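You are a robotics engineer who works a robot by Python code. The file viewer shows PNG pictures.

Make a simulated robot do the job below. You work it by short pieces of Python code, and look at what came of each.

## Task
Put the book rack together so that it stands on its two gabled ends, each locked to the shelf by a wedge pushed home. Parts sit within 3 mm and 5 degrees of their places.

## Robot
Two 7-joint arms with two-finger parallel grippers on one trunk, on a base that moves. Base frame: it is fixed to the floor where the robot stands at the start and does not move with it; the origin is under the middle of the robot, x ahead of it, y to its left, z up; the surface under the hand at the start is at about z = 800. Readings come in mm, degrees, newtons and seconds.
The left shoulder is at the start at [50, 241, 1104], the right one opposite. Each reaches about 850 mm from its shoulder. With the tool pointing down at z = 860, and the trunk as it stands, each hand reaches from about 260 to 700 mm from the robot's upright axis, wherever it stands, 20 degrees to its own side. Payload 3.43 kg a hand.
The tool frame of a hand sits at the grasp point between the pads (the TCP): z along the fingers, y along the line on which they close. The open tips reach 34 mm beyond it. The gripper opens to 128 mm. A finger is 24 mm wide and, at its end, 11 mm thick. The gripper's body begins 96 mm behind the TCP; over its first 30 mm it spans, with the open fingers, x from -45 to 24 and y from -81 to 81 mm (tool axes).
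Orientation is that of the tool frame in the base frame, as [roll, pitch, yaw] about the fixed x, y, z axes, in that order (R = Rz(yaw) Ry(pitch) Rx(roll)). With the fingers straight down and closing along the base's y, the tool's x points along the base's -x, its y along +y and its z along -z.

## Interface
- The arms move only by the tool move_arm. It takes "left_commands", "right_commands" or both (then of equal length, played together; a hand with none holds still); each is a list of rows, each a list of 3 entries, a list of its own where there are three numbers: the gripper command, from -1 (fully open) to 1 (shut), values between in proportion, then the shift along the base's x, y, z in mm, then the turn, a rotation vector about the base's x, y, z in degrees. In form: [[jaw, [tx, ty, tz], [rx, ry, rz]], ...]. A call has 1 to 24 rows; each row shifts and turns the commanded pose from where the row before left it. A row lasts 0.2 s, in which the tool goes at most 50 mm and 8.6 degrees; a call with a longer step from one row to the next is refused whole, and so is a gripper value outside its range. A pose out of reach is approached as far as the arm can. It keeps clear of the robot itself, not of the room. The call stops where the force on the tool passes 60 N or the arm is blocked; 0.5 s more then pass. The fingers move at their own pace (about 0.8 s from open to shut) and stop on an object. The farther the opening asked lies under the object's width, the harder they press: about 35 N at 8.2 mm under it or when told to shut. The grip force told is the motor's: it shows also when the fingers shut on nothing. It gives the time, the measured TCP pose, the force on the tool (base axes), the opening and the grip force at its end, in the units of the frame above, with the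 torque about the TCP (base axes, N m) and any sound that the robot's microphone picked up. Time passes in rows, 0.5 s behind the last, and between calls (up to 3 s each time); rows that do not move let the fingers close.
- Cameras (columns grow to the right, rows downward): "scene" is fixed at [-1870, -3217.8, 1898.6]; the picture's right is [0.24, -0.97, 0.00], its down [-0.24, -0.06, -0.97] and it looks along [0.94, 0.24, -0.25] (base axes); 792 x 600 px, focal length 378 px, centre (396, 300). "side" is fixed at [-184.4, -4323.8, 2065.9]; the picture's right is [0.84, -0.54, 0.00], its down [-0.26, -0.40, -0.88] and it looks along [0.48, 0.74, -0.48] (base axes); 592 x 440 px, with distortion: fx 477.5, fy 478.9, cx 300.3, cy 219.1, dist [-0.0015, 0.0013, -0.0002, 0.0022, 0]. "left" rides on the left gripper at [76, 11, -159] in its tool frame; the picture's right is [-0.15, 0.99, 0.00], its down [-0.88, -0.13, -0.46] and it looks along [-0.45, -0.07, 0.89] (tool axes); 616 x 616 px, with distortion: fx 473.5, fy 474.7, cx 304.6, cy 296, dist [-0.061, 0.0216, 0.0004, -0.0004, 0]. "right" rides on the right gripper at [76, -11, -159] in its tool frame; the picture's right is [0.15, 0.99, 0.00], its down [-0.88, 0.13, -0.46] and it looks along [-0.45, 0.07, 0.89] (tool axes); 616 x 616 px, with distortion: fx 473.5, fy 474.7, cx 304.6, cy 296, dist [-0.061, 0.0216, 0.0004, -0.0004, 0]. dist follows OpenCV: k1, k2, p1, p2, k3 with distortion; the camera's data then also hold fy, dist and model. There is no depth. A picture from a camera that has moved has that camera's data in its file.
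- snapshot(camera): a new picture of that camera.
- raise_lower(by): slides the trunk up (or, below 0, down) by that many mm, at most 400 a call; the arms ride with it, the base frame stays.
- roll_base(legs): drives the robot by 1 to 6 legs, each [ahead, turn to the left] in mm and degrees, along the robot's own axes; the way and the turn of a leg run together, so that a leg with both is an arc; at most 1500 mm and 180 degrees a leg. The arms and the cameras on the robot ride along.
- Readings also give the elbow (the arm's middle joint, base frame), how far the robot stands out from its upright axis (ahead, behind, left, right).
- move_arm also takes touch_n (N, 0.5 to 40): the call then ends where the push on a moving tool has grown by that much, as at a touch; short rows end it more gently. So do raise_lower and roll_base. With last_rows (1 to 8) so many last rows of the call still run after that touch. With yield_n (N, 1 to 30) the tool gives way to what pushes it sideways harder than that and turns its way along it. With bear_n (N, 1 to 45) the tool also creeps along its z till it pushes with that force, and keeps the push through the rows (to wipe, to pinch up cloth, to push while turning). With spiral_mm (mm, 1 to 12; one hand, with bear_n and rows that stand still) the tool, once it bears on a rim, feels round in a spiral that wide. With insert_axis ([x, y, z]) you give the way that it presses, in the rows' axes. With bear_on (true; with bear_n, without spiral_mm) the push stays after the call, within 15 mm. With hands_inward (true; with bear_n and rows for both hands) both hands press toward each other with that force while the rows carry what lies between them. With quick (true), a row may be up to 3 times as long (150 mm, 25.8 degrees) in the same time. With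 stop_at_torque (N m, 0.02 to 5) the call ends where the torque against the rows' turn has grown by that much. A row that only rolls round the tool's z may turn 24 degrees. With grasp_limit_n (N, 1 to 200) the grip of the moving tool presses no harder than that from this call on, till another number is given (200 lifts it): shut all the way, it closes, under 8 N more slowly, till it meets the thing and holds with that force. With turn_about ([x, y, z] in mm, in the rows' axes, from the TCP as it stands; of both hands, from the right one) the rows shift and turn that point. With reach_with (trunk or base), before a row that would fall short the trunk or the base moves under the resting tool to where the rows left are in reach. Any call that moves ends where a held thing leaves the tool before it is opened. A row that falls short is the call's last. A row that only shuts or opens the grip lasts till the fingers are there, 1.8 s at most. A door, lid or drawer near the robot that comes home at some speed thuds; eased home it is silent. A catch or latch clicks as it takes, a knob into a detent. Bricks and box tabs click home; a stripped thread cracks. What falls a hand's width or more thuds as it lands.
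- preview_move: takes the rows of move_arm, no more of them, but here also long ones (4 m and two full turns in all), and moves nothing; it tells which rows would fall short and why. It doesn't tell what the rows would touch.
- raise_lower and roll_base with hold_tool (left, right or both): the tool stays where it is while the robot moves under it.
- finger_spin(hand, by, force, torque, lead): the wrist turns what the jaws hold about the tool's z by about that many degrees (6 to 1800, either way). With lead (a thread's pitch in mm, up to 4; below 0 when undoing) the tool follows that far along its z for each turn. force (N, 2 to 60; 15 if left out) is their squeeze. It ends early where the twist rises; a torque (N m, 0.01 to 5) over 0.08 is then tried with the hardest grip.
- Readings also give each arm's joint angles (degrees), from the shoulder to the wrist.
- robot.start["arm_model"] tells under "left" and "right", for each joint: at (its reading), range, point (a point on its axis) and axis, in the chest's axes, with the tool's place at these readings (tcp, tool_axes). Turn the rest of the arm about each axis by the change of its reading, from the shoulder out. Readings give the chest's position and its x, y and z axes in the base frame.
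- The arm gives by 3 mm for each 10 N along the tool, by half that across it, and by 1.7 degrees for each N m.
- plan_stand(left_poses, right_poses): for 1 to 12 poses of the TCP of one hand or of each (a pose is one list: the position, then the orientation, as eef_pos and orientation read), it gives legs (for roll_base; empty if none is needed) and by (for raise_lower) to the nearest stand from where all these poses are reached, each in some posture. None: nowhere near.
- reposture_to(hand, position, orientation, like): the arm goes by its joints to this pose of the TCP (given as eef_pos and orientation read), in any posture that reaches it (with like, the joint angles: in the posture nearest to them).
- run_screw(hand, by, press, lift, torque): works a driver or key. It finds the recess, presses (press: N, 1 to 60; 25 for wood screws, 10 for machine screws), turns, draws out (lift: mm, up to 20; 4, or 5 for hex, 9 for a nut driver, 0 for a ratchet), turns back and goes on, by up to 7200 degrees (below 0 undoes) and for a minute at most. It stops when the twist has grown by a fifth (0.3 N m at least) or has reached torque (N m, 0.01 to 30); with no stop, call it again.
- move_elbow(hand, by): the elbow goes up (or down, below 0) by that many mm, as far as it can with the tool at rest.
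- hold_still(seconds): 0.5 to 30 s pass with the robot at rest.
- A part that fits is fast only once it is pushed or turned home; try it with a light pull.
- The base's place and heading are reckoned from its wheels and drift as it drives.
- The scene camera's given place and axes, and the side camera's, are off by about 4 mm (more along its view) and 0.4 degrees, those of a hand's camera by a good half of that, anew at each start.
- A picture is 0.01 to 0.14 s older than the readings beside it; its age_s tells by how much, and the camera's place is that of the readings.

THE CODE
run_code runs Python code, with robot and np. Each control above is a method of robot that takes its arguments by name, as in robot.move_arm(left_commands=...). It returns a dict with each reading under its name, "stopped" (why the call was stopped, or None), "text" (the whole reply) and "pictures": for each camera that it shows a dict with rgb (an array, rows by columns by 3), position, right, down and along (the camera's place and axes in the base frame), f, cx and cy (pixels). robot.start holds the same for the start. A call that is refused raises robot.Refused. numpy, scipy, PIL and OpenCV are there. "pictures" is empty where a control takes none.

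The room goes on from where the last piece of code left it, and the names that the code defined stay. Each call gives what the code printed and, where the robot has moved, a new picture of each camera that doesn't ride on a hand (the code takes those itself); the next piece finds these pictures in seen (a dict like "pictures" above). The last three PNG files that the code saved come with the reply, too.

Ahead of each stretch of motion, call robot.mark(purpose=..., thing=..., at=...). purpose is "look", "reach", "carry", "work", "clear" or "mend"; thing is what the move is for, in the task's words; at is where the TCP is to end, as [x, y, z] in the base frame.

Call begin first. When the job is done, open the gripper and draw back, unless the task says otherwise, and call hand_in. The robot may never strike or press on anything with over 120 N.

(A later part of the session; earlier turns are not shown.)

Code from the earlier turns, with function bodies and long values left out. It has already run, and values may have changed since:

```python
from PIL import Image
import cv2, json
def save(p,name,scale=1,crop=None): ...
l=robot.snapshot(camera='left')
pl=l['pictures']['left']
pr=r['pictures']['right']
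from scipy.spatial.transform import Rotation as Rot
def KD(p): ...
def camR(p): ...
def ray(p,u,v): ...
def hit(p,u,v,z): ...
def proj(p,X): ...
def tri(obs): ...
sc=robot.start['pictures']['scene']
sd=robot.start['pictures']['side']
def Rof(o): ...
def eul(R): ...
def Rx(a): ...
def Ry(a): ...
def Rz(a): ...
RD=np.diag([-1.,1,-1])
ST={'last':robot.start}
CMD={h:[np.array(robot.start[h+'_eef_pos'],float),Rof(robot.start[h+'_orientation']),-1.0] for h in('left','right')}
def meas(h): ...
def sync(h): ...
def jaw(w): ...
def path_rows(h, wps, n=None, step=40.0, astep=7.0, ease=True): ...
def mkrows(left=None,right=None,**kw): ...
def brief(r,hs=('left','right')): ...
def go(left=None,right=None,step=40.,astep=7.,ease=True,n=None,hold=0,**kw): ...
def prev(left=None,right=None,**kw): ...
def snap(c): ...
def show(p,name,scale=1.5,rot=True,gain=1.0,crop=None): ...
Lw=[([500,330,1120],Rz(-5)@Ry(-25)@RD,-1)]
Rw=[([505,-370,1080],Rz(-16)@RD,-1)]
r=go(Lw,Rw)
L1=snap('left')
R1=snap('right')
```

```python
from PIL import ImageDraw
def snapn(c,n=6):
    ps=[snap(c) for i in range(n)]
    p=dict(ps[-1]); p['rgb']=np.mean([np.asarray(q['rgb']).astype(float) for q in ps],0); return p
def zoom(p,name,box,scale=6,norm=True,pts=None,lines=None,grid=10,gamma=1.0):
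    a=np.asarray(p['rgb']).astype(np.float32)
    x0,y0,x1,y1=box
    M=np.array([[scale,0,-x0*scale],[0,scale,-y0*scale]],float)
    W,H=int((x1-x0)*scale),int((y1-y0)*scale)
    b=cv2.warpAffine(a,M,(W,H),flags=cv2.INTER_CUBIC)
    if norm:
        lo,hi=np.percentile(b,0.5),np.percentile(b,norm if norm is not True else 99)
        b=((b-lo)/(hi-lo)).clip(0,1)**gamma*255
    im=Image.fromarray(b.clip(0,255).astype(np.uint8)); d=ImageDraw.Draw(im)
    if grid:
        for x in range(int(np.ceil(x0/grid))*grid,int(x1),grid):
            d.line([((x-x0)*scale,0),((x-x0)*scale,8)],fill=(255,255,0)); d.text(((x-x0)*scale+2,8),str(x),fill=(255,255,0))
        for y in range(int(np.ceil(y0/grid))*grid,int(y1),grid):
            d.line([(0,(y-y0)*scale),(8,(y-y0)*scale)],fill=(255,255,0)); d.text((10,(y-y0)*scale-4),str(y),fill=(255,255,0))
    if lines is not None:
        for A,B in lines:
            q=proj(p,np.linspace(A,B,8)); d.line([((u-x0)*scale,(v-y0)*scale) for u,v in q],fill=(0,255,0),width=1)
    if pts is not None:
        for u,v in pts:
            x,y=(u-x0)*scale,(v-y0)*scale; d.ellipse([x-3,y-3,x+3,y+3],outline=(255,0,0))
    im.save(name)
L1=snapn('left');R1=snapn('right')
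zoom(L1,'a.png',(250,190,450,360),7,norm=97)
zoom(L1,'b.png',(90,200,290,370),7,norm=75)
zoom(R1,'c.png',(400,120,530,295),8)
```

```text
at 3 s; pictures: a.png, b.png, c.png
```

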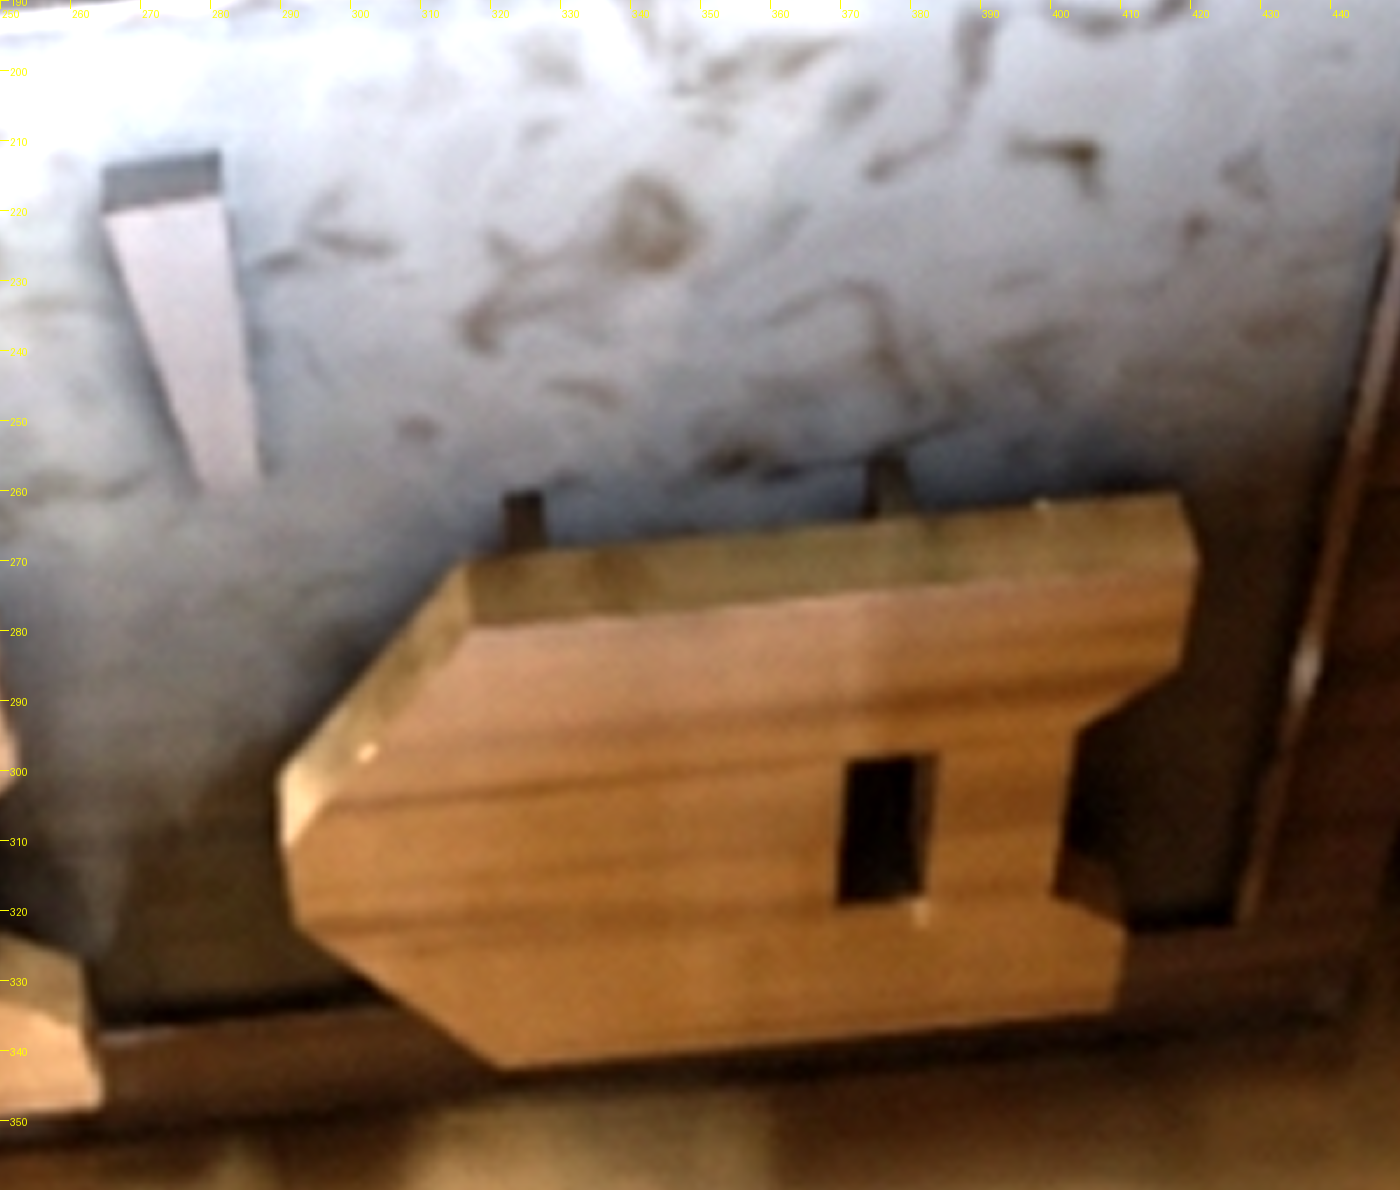

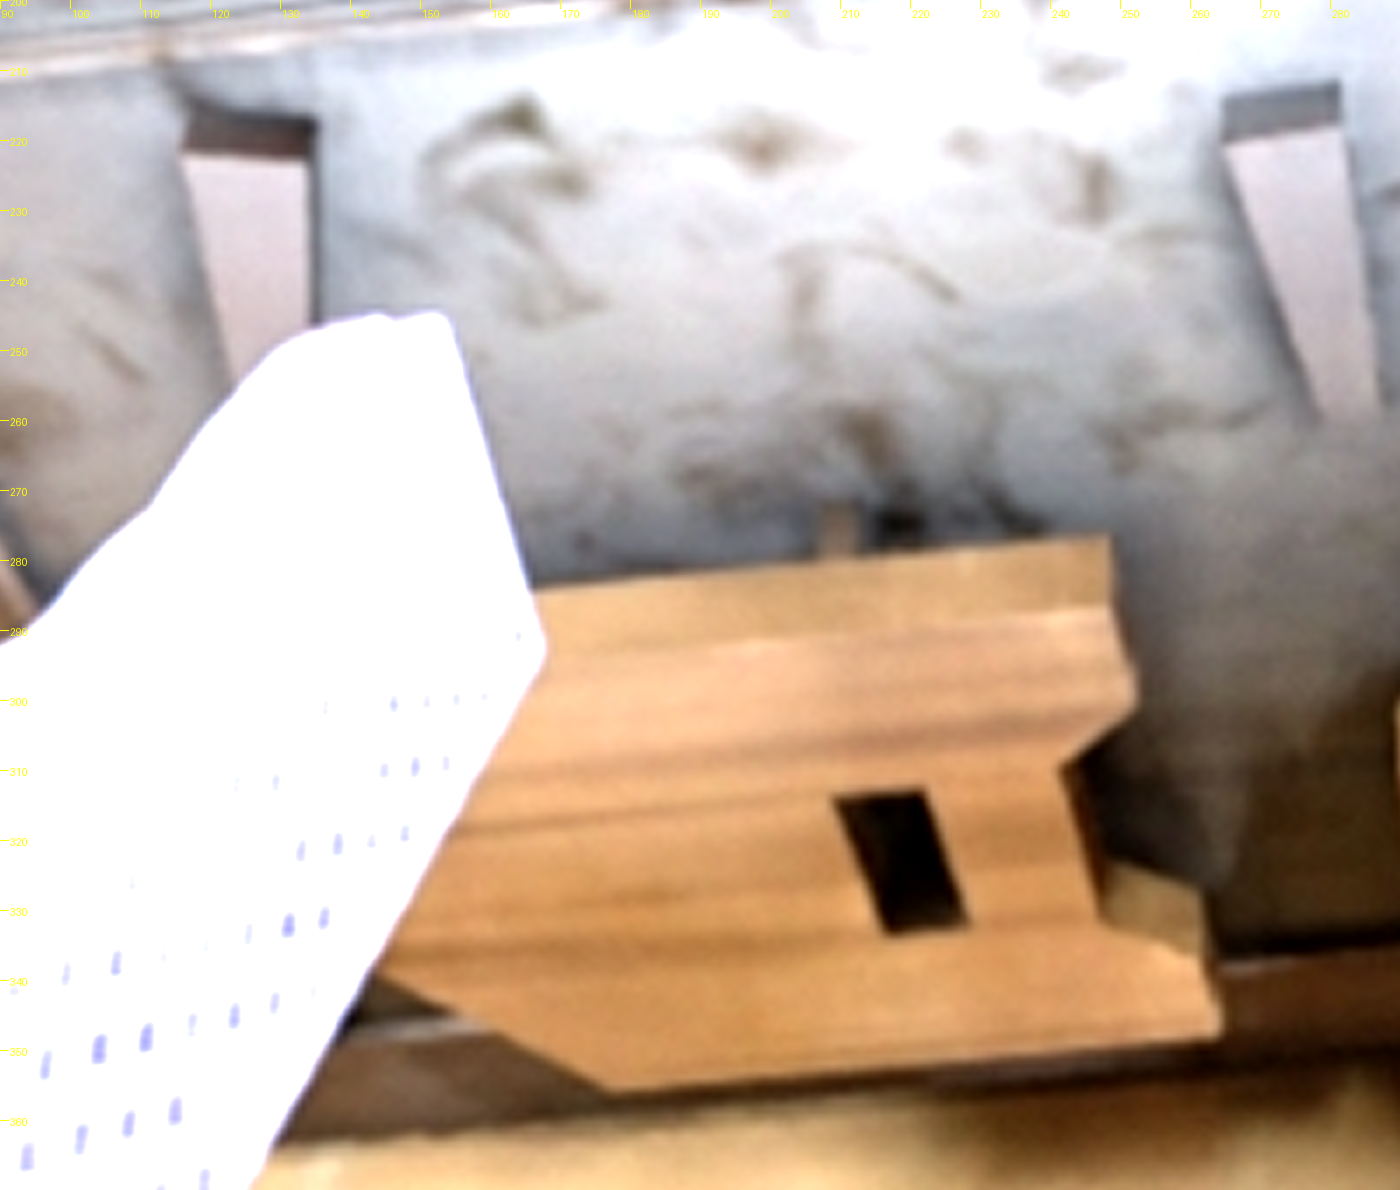

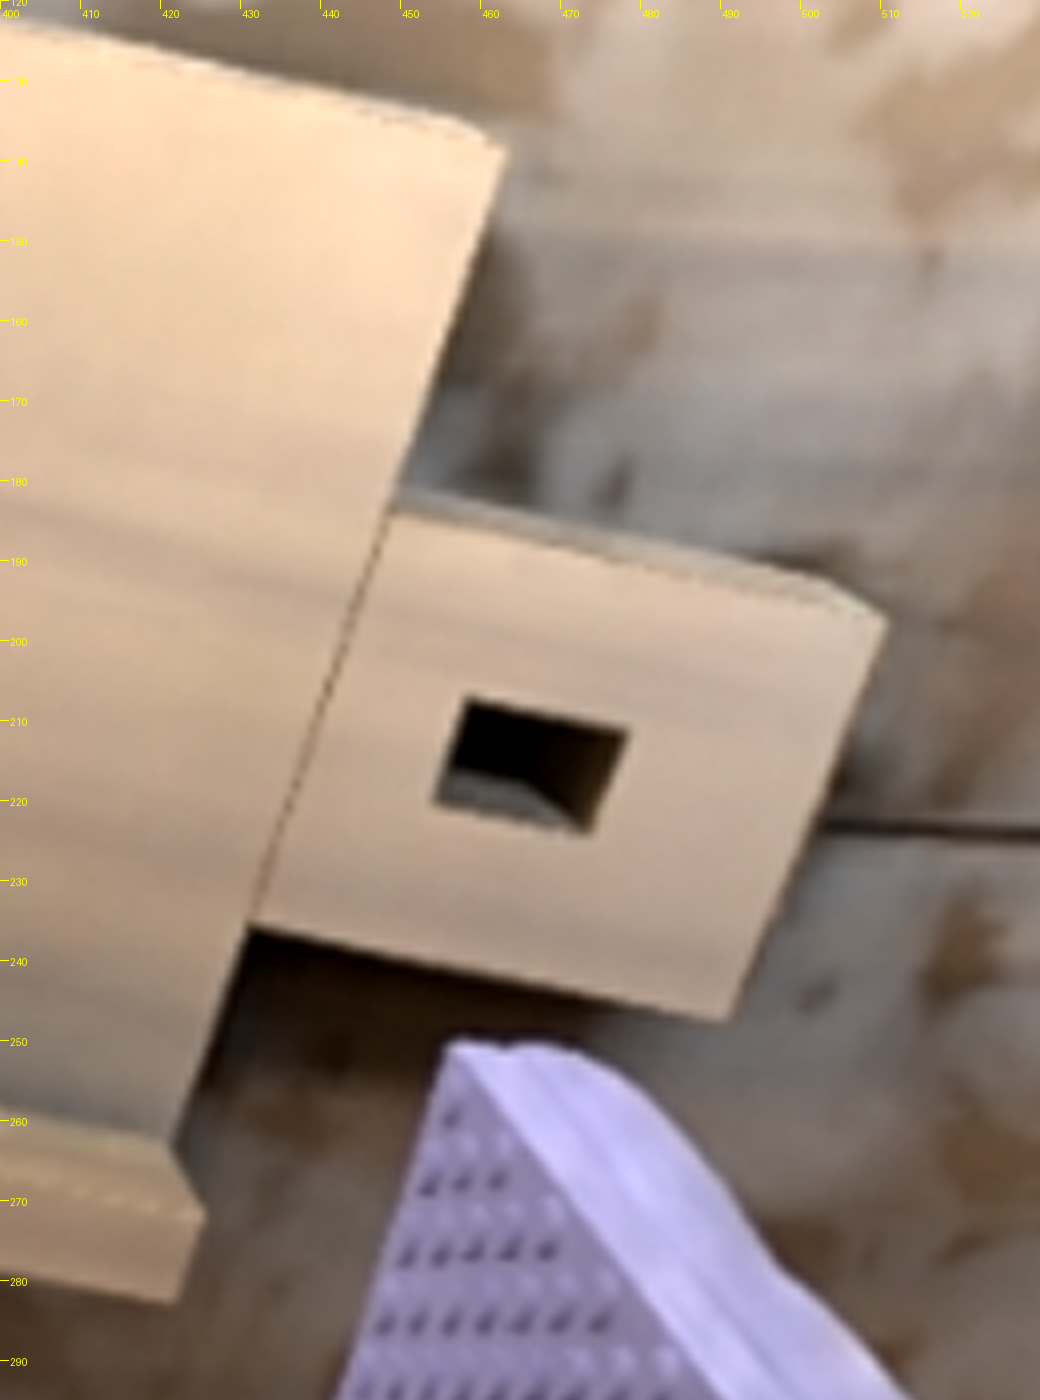

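```python
pr=robot.start and pr
zoom(R1,'a.png',(25,50,165,235),7)
zoom(pr,'b.png',(95,205,245,350),8)
zoom(L1,'c.png',(30,150,490,380),3.5,norm=80,grid=20)
```

```text
at 3 s; pictures: a.png, b.png, c.png
```

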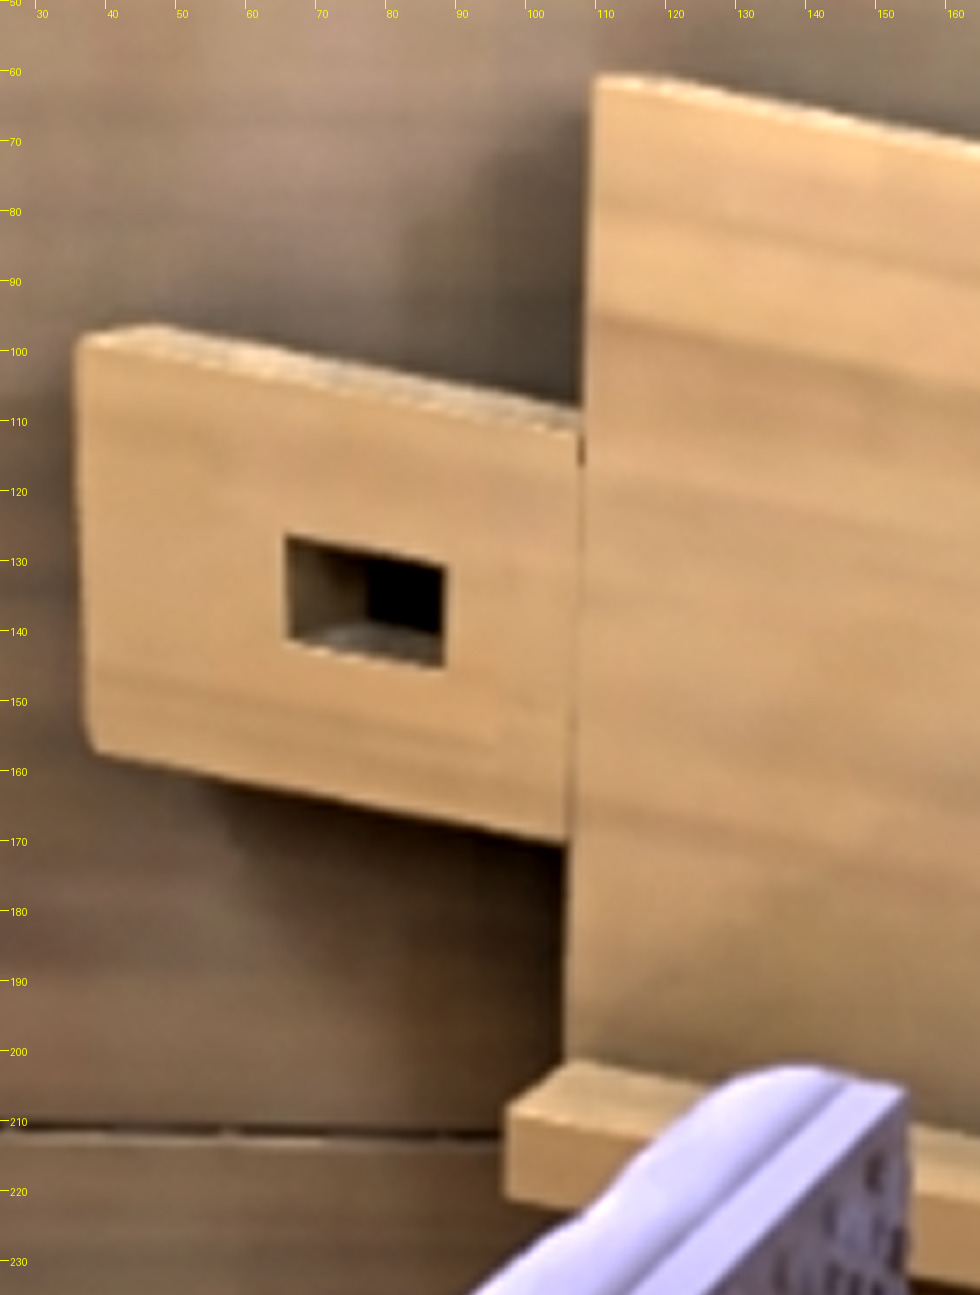

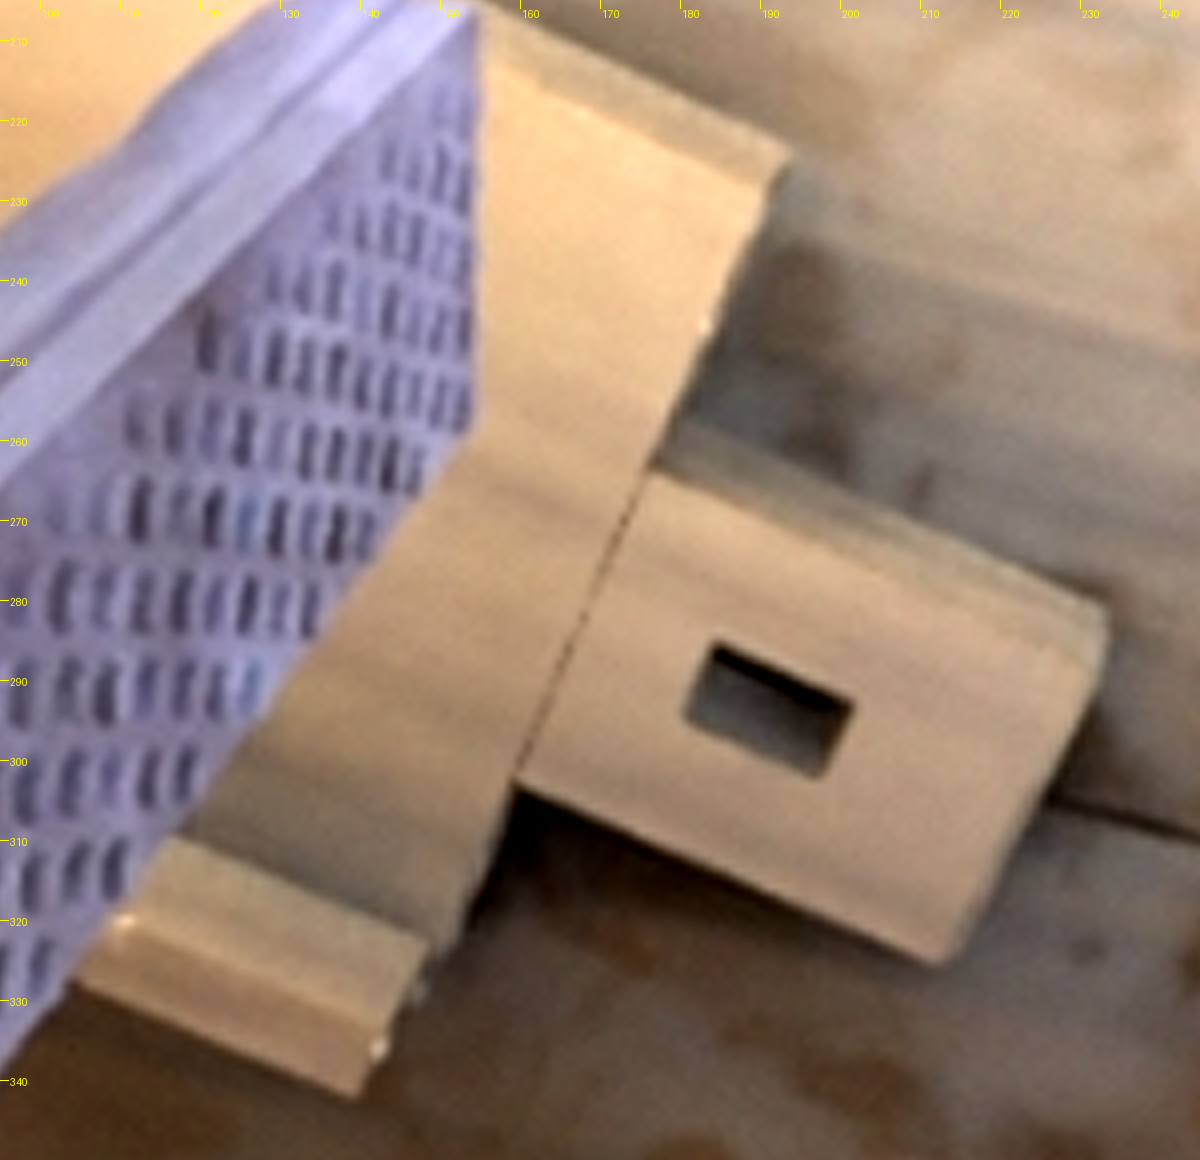

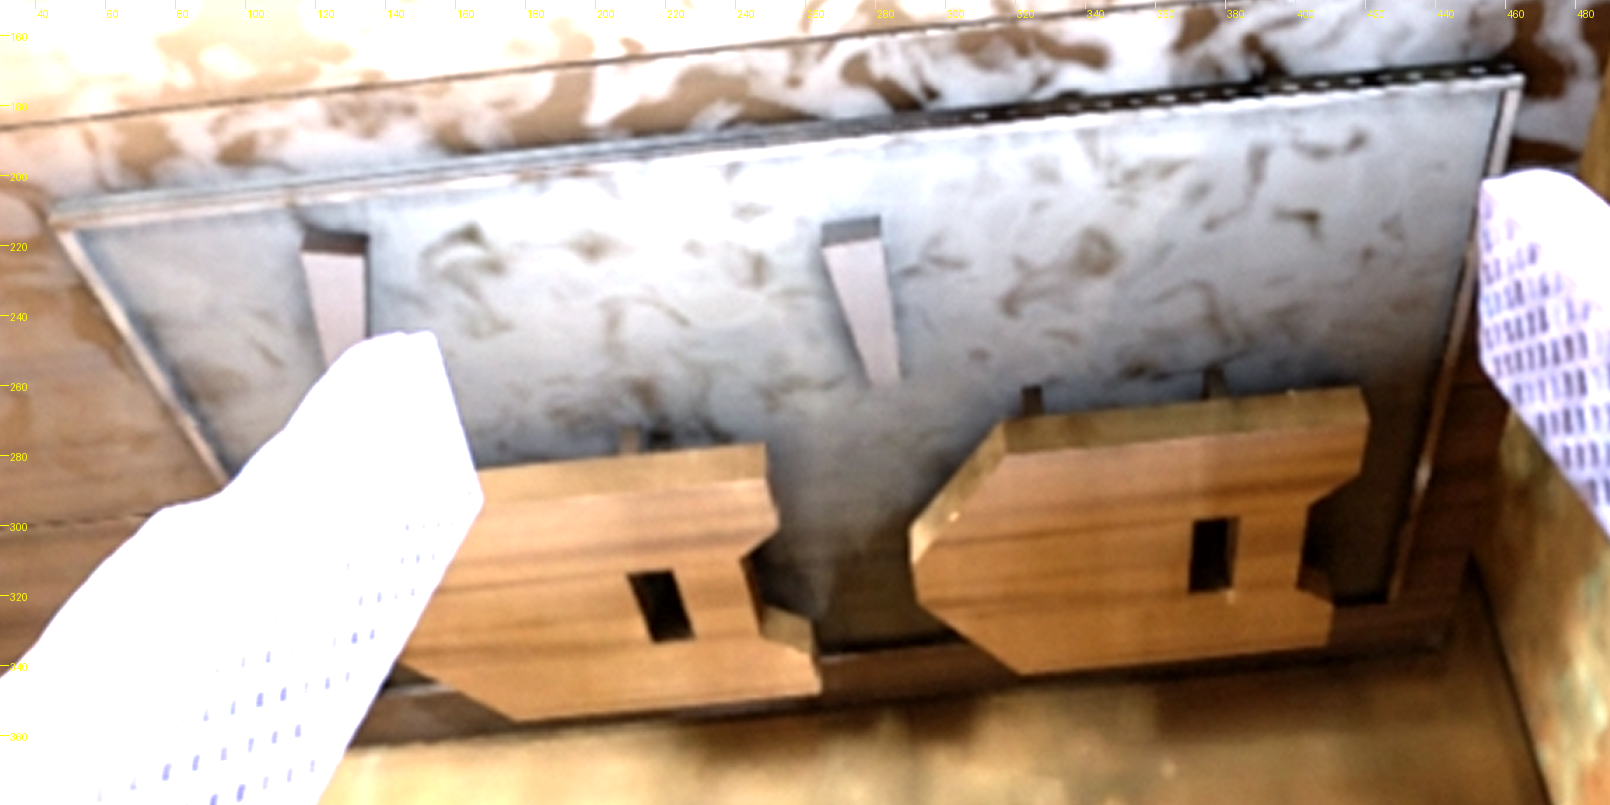

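```python
def Z(box,s): return lambda x,y:(box[0]+x/s,box[1]+y/s)
c1=Z((400,120),8); b1=Z((95,205),8); a1=Z((25,50),7)
pairs={'h1':(c1(467,695),b1(715,640)),'h2':(c1(630,731),b1(856,705)),'h3':(c1(593,835),b1(822,779)),'h4':(c1(432,803),b1(682,715)),
't_in_back':(c1(249,922),b1(516,778)),'t_in_front':(c1(391,512),b1(650,468)),'rail_top_f':(c1(205,1217),b1(385,1050)),'rail_top_b':(c1(176,1303),b1(357,1100)),'rail_bot':(c1(172,1142),b1(428,940)),'front':(c1(509,152),b1(770,190))}
for k,(a,b) in pairs.items(): print(k,*tri([(R1,*a),(pr,*b)]))
```

```text
h1 [ 569.  -236.   818.8] [array([-0.3, -0.7]), array([0.1, 0.6])]
h2 [ 575.2 -217.4  819.7] [array([-0.3, -0.7]), array([0.1, 0.7])]
h3 [ 587.2 -221.4  819.3] [array([-0.4, -1. ]), array([0.2, 0.9])]
h4 [ 581.2 -239.9  818.2] [array([-0.5, -1.1]), array([0.2, 1.1])]
t_in_back [ 593.3 -261.4  818.4] [array([-0.4, -0.9]), array([0.2, 0.9])]
t_in_front [ 546.4 -244.8  818.6] [array([-0.4, -0.9]), array([0.2, 0.9])]
rail_top_f [ 620.6 -271.9  842.1] [array([0.1, 0.3]), array([-0. , -0.3])]
rail_top_b [ 630.4 -275.7  841.4] [array([-0.3, -0.7]), array([0.1, 0.7])]
rail_bot [ 618.2 -271.9  821.8] [array([-0.6, -1.4]), array([0.2, 1.4])]
front [ 508.7 -231.5  816.7] [array([-0.5, -1.2]), array([0.3, 1.2])]
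at 3 s; pictures: none, as the robot has not moved
```

```python
zt=818
P={'frontL':c1(509,152),'tL_in_front':c1(391,512),'tL_in_back':c1(249,922),'tL_out_front':c1(888,622),'tL_out_back':c1(727,1021),'hL1':c1(467,695),'hL2':c1(630,731),'hL3':c1(593,835),'hL4':c1(432,803),'railbotL':c1(172,1142),
'frontR':a1(594,76),'tR_in_front':a1(582,432),'tR_in_back':a1(568,845),'tR_out_front':a1(75,342),'tR_out_back':a1(90,752),'hR1':a1(448,566),'hR2':a1(285,533),'hR3':a1(287,640),'hR4':a1(445,668),'railbotR':a1(567,1062)}
W={k:hit(R1,*v,zt) for k,v in P.items()}
W['railtopLf']=hit(R1,*c1(205,1217),842);W['railtopLb']=hit(R1,*c1(176,1303),842);W['railtopRf']=hit(R1,*a1(505,1108),842);W['railtopRb']=hit(R1,*a1(505,1196),842)
e=W['frontL']-W['frontR']; print(np.linalg.norm(e)); e/=np.linalg.norm(e); yaw=np.degrees(np.arctan2(-e[0],e[1])); print('yaw %.2f'%yaw)
C=np.mean([W[k] for k in('tL_in_front','tL_in_back','tR_in_front','tR_in_back')],0); print('C',C)
for k,v in W.items(): print(k,v,Rz(yaw).T@(v-C))
a2=Z((250,190),7); b2=Z((90,200),7); c2=Z((30,150),3.5)
print('tray',[hit(L1,*c2(*q),808) for q in[(50,218),(1524,78),(1392,600)]], 'table back', hit(L1,*c2(1445,640),800),hit(L1,*c2(350,748),800))
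E1={'eave_f':(468,628),'foot_f_out':(1198,567),'foot_f_in':(1182,662),'notch_f':(1077,735),'notch_b':(1053,897),'foot_b_in':(1126,927),'foot_b_out':(1115,1012),'eave_b':(502,1069),'top_b':(295,923),'top_f':(283,848),'s1':(846,761),'s2':(940,751),'s3':(930,901),'s4':(836,908)}
for z in (830,840,850):
    print(z,{k:(Rz(-9).T@hit(L1,*a2(*v),z))[:2] for k,v in E1.items()})
print('wedge1',[hit(L1,*a2(*q),815) for q in[(103,210),(222,195),(262,480),(200,490)]],[hit(L1,*a2(*q),803) for q in[(103,166),(220,149)]])
print('wedge2',[hit(L1,*b2(*q),815) for q in[(180,152),(308,160)]])
print('batten',[hit(L1,*a2(*q),803) for q in[(505,492),(543,490),(865,457),(905,455)]])
```

```text
301.69866824149597
yaw -19.36
C [ 521.1 -395.2  818. ]
frontL [ 509.6 -231.4  818. ] [-65.1 150.8   0. ]
tL_in_front [ 547.5 -244.2  818. ] [-25.1 151.2   0. ]
tL_in_back [ 594.4 -260.9  818. ] [ 24.6 151.    0. ]
tL_out_front [ 567.2 -187.2  818. ] [-25.5 211.5   0. ]
tL_out_back [ 614.2 -203.7  818. ] [ 24.4 211.6   0. ]
hL1 [ 569.9 -235.5  818. ] [ -6.9 166.9   0. ]
hL2 [ 576.5 -216.5  818. ] [ -6.9 187.    0. ]
hL3 [ 588.7 -220.5  818. ] [  5.9 187.3   0. ]
hL4 [ 582.4 -239.4  818. ] [  6.2 167.3   0. ]
railbotL [ 621.5 -270.6  818. ] [ 53.4 150.9   0. ]
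frontR [ 409.6 -516.   818. ] [ -65.1 -150.9    0. ]
tR_in_front [ 447.3 -529.4  818. ] [ -25.2 -151.     0. ]
tR_in_back [ 495.1 -546.5  818. ] [  25.7 -151.3    0. ]
tR_out_front [ 428.2 -587.5  818. ] [ -23.9 -212.2    0. ]
tR_out_back [ 475.  -603.8  818. ] [  25.6 -212.1    0. ]
hR1 [ 459.9 -550.7  818. ] [  -6.1 -167.     0. ]
hR2 [ 453.2 -569.6  818. ] [  -6.2 -187.     0. ]
hR3 [ 465.5 -573.8  818. ] [   6.7 -186.9    0. ]
hR4 [ 471.7 -555.1  818. ] [   6.4 -167.2    0. ]
railbotR [ 522.5 -555.5  818. ] [  54.4 -150.7    0. ]
railtopLf [ 620.3 -272.   842. ] [ 52.8 149.2  24. ]
railtopLb [ 630.9 -275.5  842. ] [ 63.9 149.4  24. ]
railtopRf [ 521.6 -553.9  842. ] [  53.1 -149.5   24. ]
railtopRb [ 532.6 -557.6  842. ] [  64.7 -149.3   24. ]
tray [array([657.5,   4.5, 808. ]), array([732.6, 482.4, 808. ]), array([1023. ,  434.6,  808. ])] table back [1079.2  461.5  800. ] [1004.9  -78.7  800. ]
830 {'eave_f': array([787. , 414.5]), 'foot_f_out': array([788.2, 553.6]), 'foot_f_in': array([816.7, 554.2]), 'notch_f': array([837.3, 535.5]), 'notch_b': array([893.9, 536.1]), 'foot_b_in': array([908. , 553.5]), 'foot_b_out': array([941.9, 554.9]), 'eave_b': array([942.8, 415.5]), 'top_b': array([878.5, 373.8]), 'top_f': array([851.6, 373.6]), 's1': array([839.1, 488.8]), 's2': array([838.6, 507.8]), 's3': array([891.3, 509.3]), 's4': array([890.7, 489. ])}
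840 {'eave_f': array([775. , 414.2]), 'foot_f_out': array([776.2, 549.9]), 'foot_f_in': array([804. , 550.4]), 'notch_f': array([824.1, 532.2]), 'notch_b': array([879.3, 532.8]), 'foot_b_in': array([893. , 549.8]), 'foot_b_out': array([926.1, 551.1]), 'eave_b': array([927. , 415.2]), 'top_b': array([864.2, 374.6]), 'top_f': array([838. , 374.4]), 's1': array([825.8, 486.6]), 's2': array([825.3, 505.2]), 's3': array([876.7, 506.7]), 's4': array([876.2, 486.9])}
850 {'eave_f': array([763. , 413.9]), 'foot_f_out': array([764.2, 546.2]), 'foot_f_in': array([791.3, 546.7]), 'notch_f': array([810.9, 528.9]), 'notch_b': array([864.7, 529.5]), 'foot_b_in': array([878., 546.]), 'foot_b_out': array([910.3, 547.4]), 'eave_b': array([911.1, 414.9]), 'top_b': array([850. , 375.3]), 'top_f': array([824.4, 375.1]), 's1': array([812.6, 484.5]), 's2': array([812.1, 502.6]), 's3': array([862.1, 504. ]), 's4': array([861.6, 484.8])}
wedge1 [array([734.5, 246.3, 815. ]), array([736.8, 266.5, 815. ]), array([807.1, 255.5, 815. ]), array([806.4, 243.8, 815. ])] [array([735.5, 246.1, 803. ]), array([737.3, 266.4, 803. ])]
wedge2 [array([688.4,  79.4, 815. ]), array([696. ,  98.6, 815. ])]
batten [array([836.5, 296.9, 803. ]), array([838. , 304.1, 803. ]), array([846.5, 365.8, 803. ]), array([848.2, 373.4, 803. ])]
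at 3 s; pictures: none, as the robot has not moved
```

```python
TY=-9.0
def T(v): return Rz(TY).T@np.array(v,float)   # base -> table axes
def B(v): return Rz(TY)@np.array(v,float)
def toolcam(p,h,pose=None):
    P0,R0=pose if pose else meas(h)
    q=dict(p); q['position']=R0.T@(np.array(p['position'])-P0)
    for k in('right','down','along'): q[k]=R0.T@np.array(p[k])
    return q
def hitp(p,u,v,P0,n):
    d=ray(p,u,v); o=np.array(p['position'],float); return o+d*((np.array(P0)-o)@n)/(d@n)
Lt=toolcam(L1,'left'); print(Lt['position'],Lt['along']*100)
for q in [(908,405),(920,398),(950,398),(965,405),(1000,440),(1035,465),(1075,466),(1130,505),(1180,560),(1230,605),(305,492),(278,492),(260,500),(225,545),(185,585),(150,596),(80,670),(2,752)]:
    print(q,hitp(Lt,q[0]/2,q[1]/2,[12,0,0],np.array([1.,0,0])),hitp(Lt,q[0]/2,q[1]/2,[8,0,0],np.array([1.,0,0])))
for n,a,b in [('shelf FL',(149.3,255.5),(122.3,51.3)),('shelf FR',(332,270.3),(164,111)),('shelf BR',(348.3,265),(213.5,106.5)),('tab FR',(151,346.5),(95,155.5)),('tab BR',(210.7,325.7),(171.5,143))]:
    X,e=tri([(sc,*a),(sd,*b)]); print(n,T(X),e)
zoom(robot.start['pictures']['scene'],'a.png',(0,330,130,470),8,norm=False)
zoom(robot.start['pictures']['side'],'b.png',(0,100,130,250),8,norm=False)
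zoom(seen['scene'],'c.png',(90,260,160,320),14,norm=True)
```

```text
[  76.4    9.2 -161.6] [-45.1  -6.9  89. ]
(908, 405) [12.  63.3 34.1] [ 8.  66.7 46.3]
(920, 398) [12.  66.9 37.8] [ 8.  70.5 50.2]
(950, 398) [12.  72.5 35. ] [ 8.  76.5 47.2]
(965, 405) [12.  73.8 29.1] [ 8.  77.8 41. ]
(1000, 440) [12.  72.8  6.5] [ 8.  76.7 16.9]
(1035, 465) [12.  73.7 -7.6] [ 8.  77.7  1.9]
(1075, 466) [ 12.   79.4 -10.4] [ 8.  83.8 -1. ]
(1130, 505) [ 12.   80.1 -28.3] [  8.   84.6 -20. ]
(1180, 560) [ 12.   77.8 -47.3] [  8.   82.  -40.2]
(1230, 605) [ 12.   77.2 -60.1] [  8.   81.4 -53.8]
(305, 492) [ 12.  -68.8  33.1] [  8.  -73.6  45.2]
(278, 492) [ 12.  -75.9  35.9] [  8.  -81.2  48.1]
(260, 500) [ 12.  -78.9  32.2] [  8.  -84.4  44.2]
(225, 545) [ 12.  -77.7   7.7] [  8.  -83.1  18.2]
(185, 585) [ 12.  -78.8  -9.5] [  8.  -84.3  -0.1]
(150, 596) [ 12.  -84.4 -12.3] [  8.  -90.2  -3. ]
(80, 670) [ 12.  -84.7 -37.4] [  8.  -90.5 -29.7]
(2, 752) [ 12.  -85.  -58.6] [  8.  -90.9 -52.2]
shelf FL [ 784.5 -282.  1453.8] [array([0.6, 1.8]), array([-0.5, -2.2])]
shelf FR [  789.7 -2095.7  1459. ] [array([0.2, 0.8]), array([-0.2, -1.2])]
shelf BR [ 1020.6 -2088.5  1456.2] [array([0.3, 1.3]), array([-0.3, -2.1])]
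tab FR [ 444.  -641.7  800.5] [array([0.9, 2.5]), array([-0.5, -2.8])]
tab BR [1009.3 -633.3  805. ] [array([0.5, 1.4]), array([-0.2, -1.8])]
at 3 s; pictures: a.png, b.png, c.png
```

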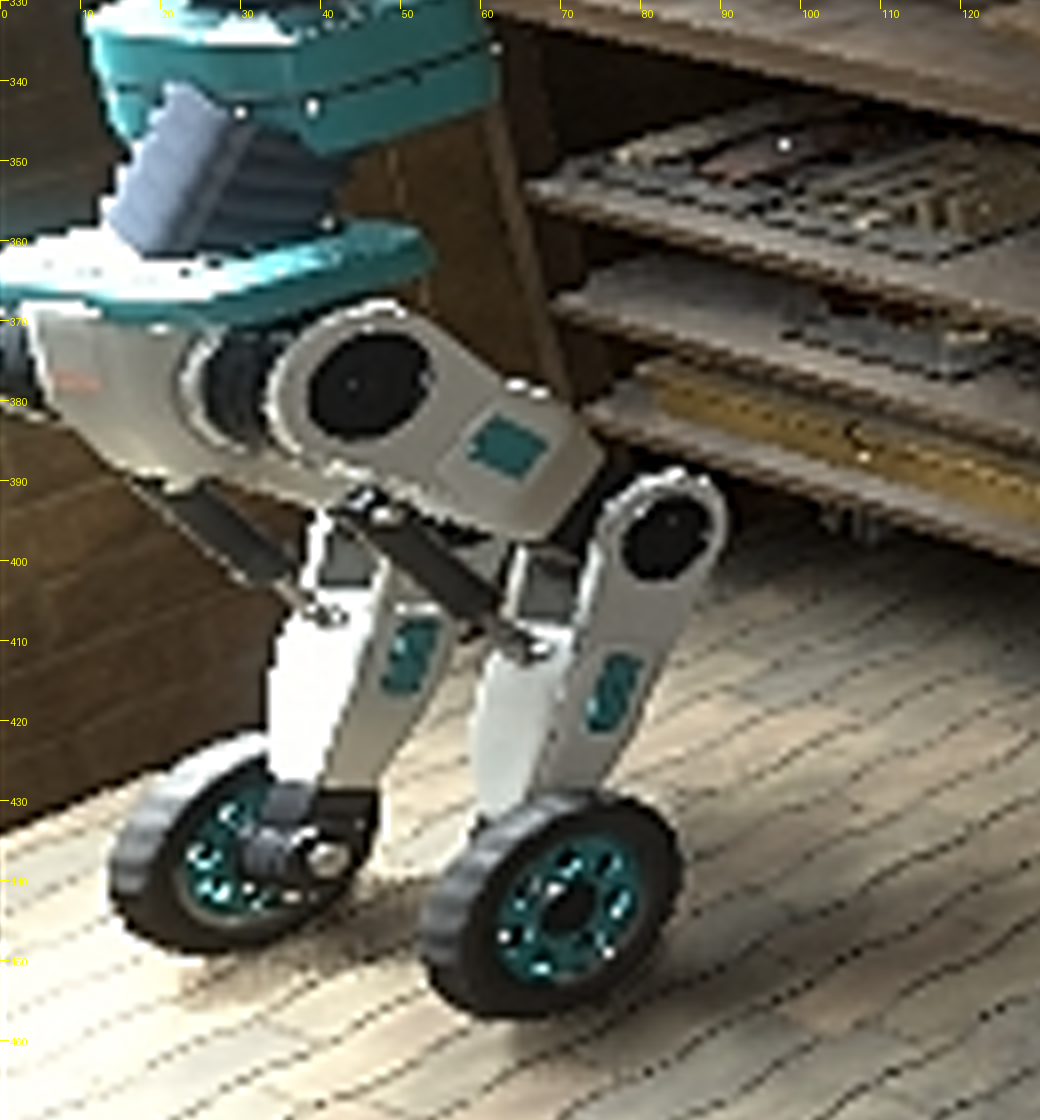

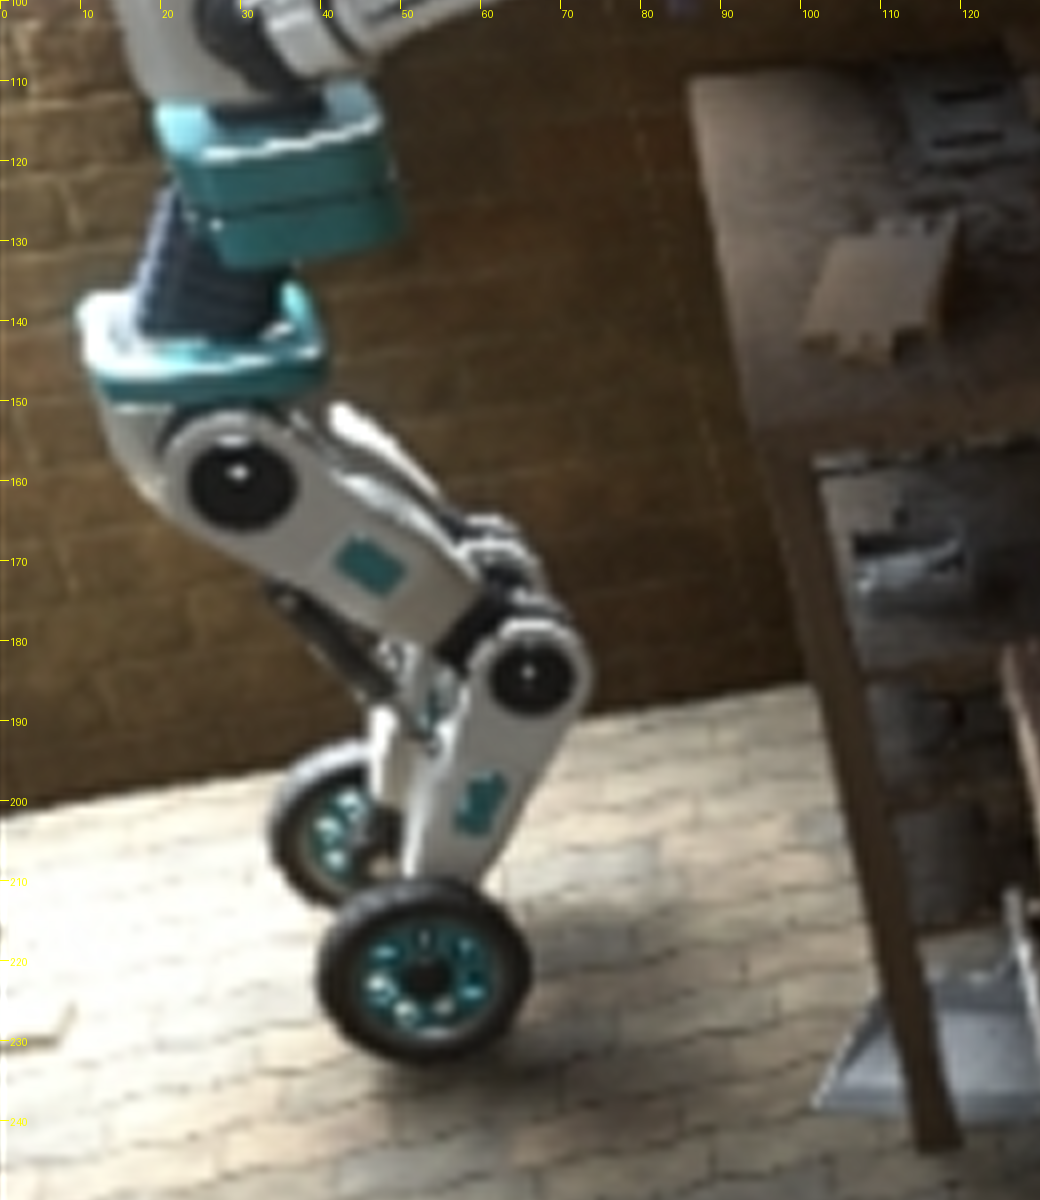

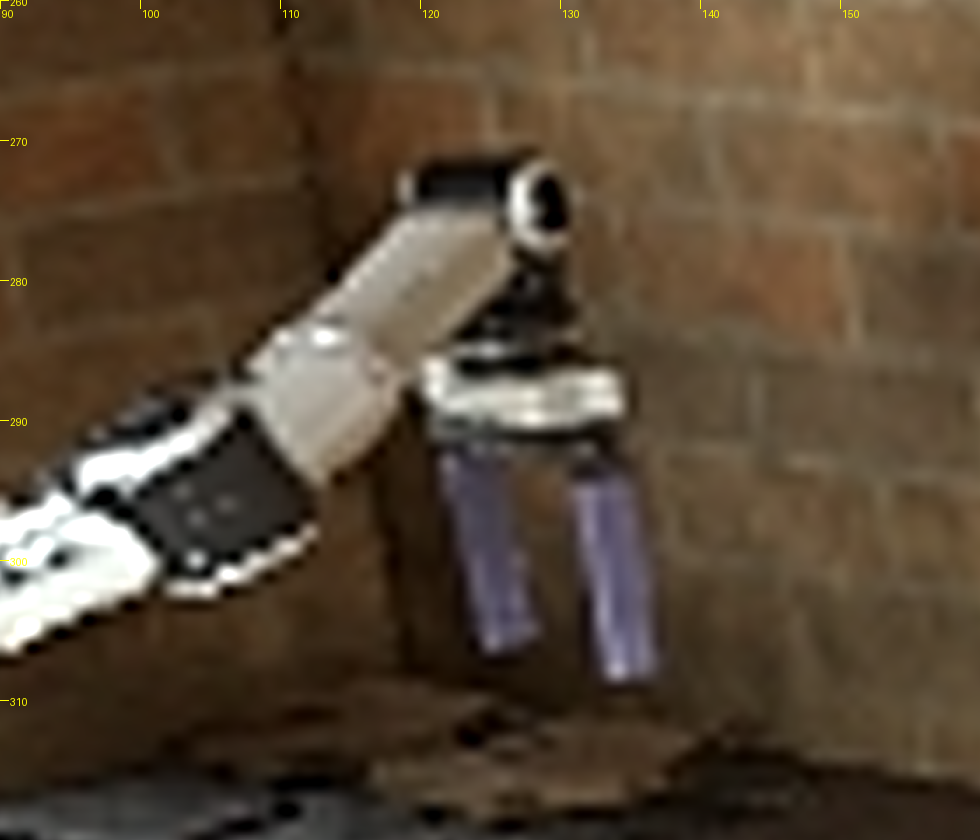

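```python
from scipy.optimize import least_squares
print('knee',T(tri([(sc,91,395),(sd,74,184)])[0]),tri([(sc,91,395),(sd,74,184)]))
AM=robot.start['arm_model']
def fk(h,q,chest=None,full=False):
    m=AM[h]; R=np.eye(3); t=np.zeros(3); pts=[]
    for i in range(7):
        a=np.array(m['axis'][i],float); a/=np.linalg.norm(a); p=np.array(m['point'][i],float)
        pts.append(R@p+t)
        Ri=Rot.from_rotvec(a*np.radians(q[i]-m['at'][i])).as_matrix()
        t=R@(p-Ri@p)+t; R=R@Ri
    P=R@np.array(m['tcp'])+t; Rt=R@np.array(m['tool_axes'],float).T
    if chest is None:
        r=ST['last']; chest=(np.array(r['chest position']),np.array(r['chest axes']).T)
    c,Rc=chest
    if full: return c+Rc@P,Rc@Rt,[c+Rc@x for x in pts]
    return c+Rc@P,Rc@Rt
for h in('left','right'):
    P,R=fk(h,ST['last'][h+'_joint angles']); print(P,eul(R),meas(h)[0])
def ik(h,P,R,q0,chest=None,w=0.02):
    rg=np.array(AM[h]['range'],float); q0=np.clip(np.array(q0,float),rg[:,0]+1.01,rg[:,1]-1.01)
    def f(q):
        p,r=fk(h,q,chest); return np.concatenate([p-P,5*np.degrees(Rot.from_matrix(r@R.T).as_rotvec()),w*(q-q0)])
    s=least_squares(f,q0,bounds=(rg[:,0]+1,rg[:,1]-1)); return s.x,np.linalg.norm(s.fun[:6])
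def iks(h,P,R,chest,n=30,seed=0):
    rg=np.array(AM[h]['range'],float); rs=np.random.RandomState(seed); out=[]
    for i in range(n):
        q,e=ik(h,P,R,rg[:,0]+rs.rand(7)*(rg[:,1]-rg[:,0]),chest,w=0.005)
        if e<1: out.append(q)
    return out
def axes(z,x):
    z=np.array(z,float);z/=np.linalg.norm(z);x=np.array(x,float);x-=z*(x@z);x/=np.linalg.norm(x);return np.array([x,np.cross(z,x),z]).T
ch=(np.array([140,10,1104.]),np.eye(3))  # in table axes
s30,c30=0.5,0.866
poses={'end1 pick':([790,462,880],axes([1,0,-0.05],[0,-1,0])),'end2 pick':([790,245,880],axes([1,0,-0.05],[0,-1,0])),
'end place':([660,40,895],axes([1,0,0],[0,0,1])),'wedge1 pick':([660,368,830],axes([c30,0,-s30],[0,0,1])),'wedge ins':([640,60,960],axes([s30,0,-c30],[-1,0,0]))}
for k,(P,R) in poses.items():
    print(k)
    S=iks('left',np.array(P,float),R,ch,24)
    S.sort(key=lambda q:fk('left',q,ch,True)[2][3][2])
    for q in S: print('  ',q.round(),fk('left',q,ch,True)[2][3].round())
```

```text
knee [ 225.8 -138.5  392.7] (array([ 201.4, -172.1,  392.7]), [array([0.6, 1.6]), array([-0.2, -1.6])])
[ 499.9  330.8 1119. ] [179.8  25.  174.9] [ 500.6  330.2 1118.2]
[ 505.3 -367.8 1078.7] [-179.9    0.   164.1] [ 506.5 -367.9 1079.5]
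end1 pick
   [ 20.   7.  33.  87.  57. -40.  32.] [313. 297. 822.]
   [ 15.  17.  21.  87.  60. -30.  42.] [285. 347. 824.]
   [ 23.   3.  37.  87.  55. -44.  28.] [325. 279. 826.]
   [  13.   22.   16.   87. -119.   25. -132.] [274. 372. 830.]
   [  13.   24.   13.   87. -120.   22. -128.] [270. 383. 834.]
   [ 11.  33.   5.  87.  55. -15.  67.] [259. 421. 853.]
   [ 11.  35.   3.  87.  53. -13.  71.] [257. 429. 858.]
   [  37.   -9.   58.   87. -135.   58. -168.] [382. 217. 862.]
   [  11.   38.   -1.   87. -135.   10.  -97.] [255. 443. 868.]
   [ 45. -13.  71.  87.  39. -65.   4.] [412. 197. 893.]
   [ 12.  48. -12.  87. -10.  -7. 148.] [254. 478. 901.]
   [ 13.  49. -14.  87. 163.   7. -23.] [255. 481. 905.]
   [  16.   54.  -23.   87.  -45.  -10. -168.] [258. 498. 929.]
   [ 16.  55. -24.  87. 132.  11.  16.] [259. 501. 933.]
   [  30.   65.  -49.   87.  -60.  -21. -139.] [275. 525. 983.]
   [  69.   69. -102.   87.  -59.  -35. -121.] [ 310.  533. 1053.]
   [ 93.  -1. 136.  87.  -3. -81. -46.] [ 501.  258. 1106.]
   [ 99.   6. 146.  87. -11. -80. -55.] [ 496.  292. 1133.]
end2 pick
   [ 11.  -9.   7. 100.  11. -25.  69.] [269. 204. 807.]
   [ 12.  10. -10. 100. 163.  26. -62.] [271. 303. 809.]
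   [ 12.  11. -10. 100. -17. -26. 118.] [271. 304. 809.]
   [ 12.  11. -11. 100. 162.  26. -60.] [272. 307. 810.]
   [ 11. -12.   9. 100.  14. -25.  64.] [270. 192. 810.]
   [ 12.  12. -12. 100. -19. -26. 122.] [273. 312. 811.]
   [  12.  -14.   11.  100. -163.   26. -122.] [271. 181. 813.]
   [  12.  -15.   12.  100. -161.   26. -125.] [273. 174. 815.]
   [  14.  -22.   19.  100. -154.   29. -139.] [280. 141. 828.]
   [  14.  -22.   19.  100. -154.   29. -139.] [280. 141. 828.]
   [ 14. -22.  19. 100.  26. -29.  41.] [280. 141. 828.]
   [ 14. -22.  19. 100.  26. -29.  41.] [280. 141. 828.]
   [ 19.  30. -31. 100. 147.  35. -24.] [297. 395. 851.]
   [ 20.  30. -32. 100. 147.  36. -23.] [298. 398. 852.]
   [ 27.  38. -45. 100. -36. -42. 171.] [318. 431. 886.]
   [  45.   47.  -70.  100.  -35.  -51. -171.] [355. 463. 948.]
   [  45.   47.  -70.  100.  -35.  -51. -171.] [355. 463. 948.]
   [  99.   32. -146.  100.  -19.  -73. -126.] [ 459.  405. 1128.]
end place
   [   7.    4.  -47.  111.  -64.  -54. -119.] [239. 256. 797.]
   [  10.    7.  -51.  111.  -62.  -58. -116.] [257. 272. 801.]
   [  11.    7.  -52.  111.  -62.  -59. -115.] [262. 276. 803.]
   [ 13.   9. -54. 111. 119.  61.  66.] [271. 283. 806.]
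   [  15.   10.  -56.  111.  -60.  -63. -113.] [280. 290. 809.]
   [ -13.  -22.  -27.  111.  -69.  -23. -139.] [145. 127. 823.]
   [ -13.  -22.  -27.  111.  -69.  -23. -139.] [145. 127. 823.]
   [ -13.  -22.  -27.  111.  -69.  -23. -139.] [145. 127. 823.]
   [ -13.  -22.  -27.  111.  -69.  -23. -139.] [145. 127. 823.]
   [-13. -22. -27. 111. 111.  23.  41.] [145. 127. 823.]
   [ 39.  20. -80. 111. 132.  84.  83.] [380. 337. 873.]
   [ 39.  20. -81. 111. 133.  84.  83.] [381. 337. 875.]
   [ 41.  20. -83. 111. -46. -86. -95.] [389. 338. 882.]
   [ 54.  20. -96. 111. -38. -94. -86.] [430. 339. 927.]
   [  78.   12. -120.  111.  -17. -106.  -64.] [ 488.  301. 1030.]
   [  80.   11. -122.  111.  -16. -106.  -62.] [ 490.  296. 1038.]
wedge1 pick
   [ -2.  12.  17. 122.  23. -64. 171.] [198. 319. 801.]
   [  10.  -13.   34.  122. -161.   74.  -37.] [258. 191. 807.]
   [  14.  -19.   39.  122. -163.   76.  -44.] [276. 165. 818.]
   [ 17. -22.  43. 122.  16. -77. 131.] [290. 148. 829.]
   [ 17. -22.  43. 122.  16. -77. 131.] [290. 148. 829.]
   [  -7.   31.    8.  122. -157.   56.   12.] [179. 411. 838.]
   [  -8.   43.    1.  122.   20.  -51. -152.] [180. 465. 878.]
   [  -5.   60.  -11.  122.   15.  -46. -130.] [195. 517. 944.]
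   [   6.   72.  -29.  122.    8.  -43. -111.] [ 218.  544. 1003.]
   [  15.   76.  -41.  122.    5.  -42. -105.] [ 227.  549. 1023.]
   [  17.   77.  -43.  122.    5.  -42. -103.] [ 229.  549. 1027.]
   [  18.   77.  -45.  122.    5.  -42. -103.] [ 230.  550. 1029.]
   [ 38.  80. -67. 122.   2. -42. -95.] [ 242.  553. 1051.]
   [ 46.  80. -75. 122.   1. -42. -93.] [ 246.  553. 1058.]
   [ 46.  80. -76. 122.   1. -42. -93.] [ 246.  553. 1058.]
   [ 107.  -17.  143.  122.  163.   76. -138.] [ 482.  173. 1175.]
   [ 107.  -17.  143.  122.  163.   76. -138.] [ 482.  173. 1175.]
   [-54. 124.   8. 122. 163.  47. 136.] [ 343.  508. 1189.]
   [109. -13. 146. 122. -18. -75.  37.] [ 482.  191. 1190.]
   [-53. 133.   2. 122. 160.  50. 148.] [ 371.  479. 1214.]
wedge ins
   [  71.   15.  -58.  109.   46. -114.   69.] [ 480.  317. 1014.]
   [  71.   15.  -58.  109.   46. -114.   69.] [ 480.  317. 1014.]
   [  71.   15.  -58.  109.   46. -114.   69.] [ 480.  317. 1014.]
   [  71.   15.  -58.  109. -134.  114. -111.] [ 480.  317. 1014.]
   [  71.   15.  -58.  109. -134.  114. -111.] [ 480.  317. 1014.]
   [  84.   21.  -72.  109.   59. -103.   79.] [ 485.  346. 1078.]
   [  93.   23.  -83.  109. -114.   94.  -97.] [ 482.  355. 1124.]
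   [ 113.   22. -103.  109. -102.   77.  -91.] [ 463.  351. 1212.]
   [ 150.   -4. -146.  109.  -63.   31.  -99.] [ 358.  216. 1363.]
at 3 s; pictures: none, as the robot has not moved
```

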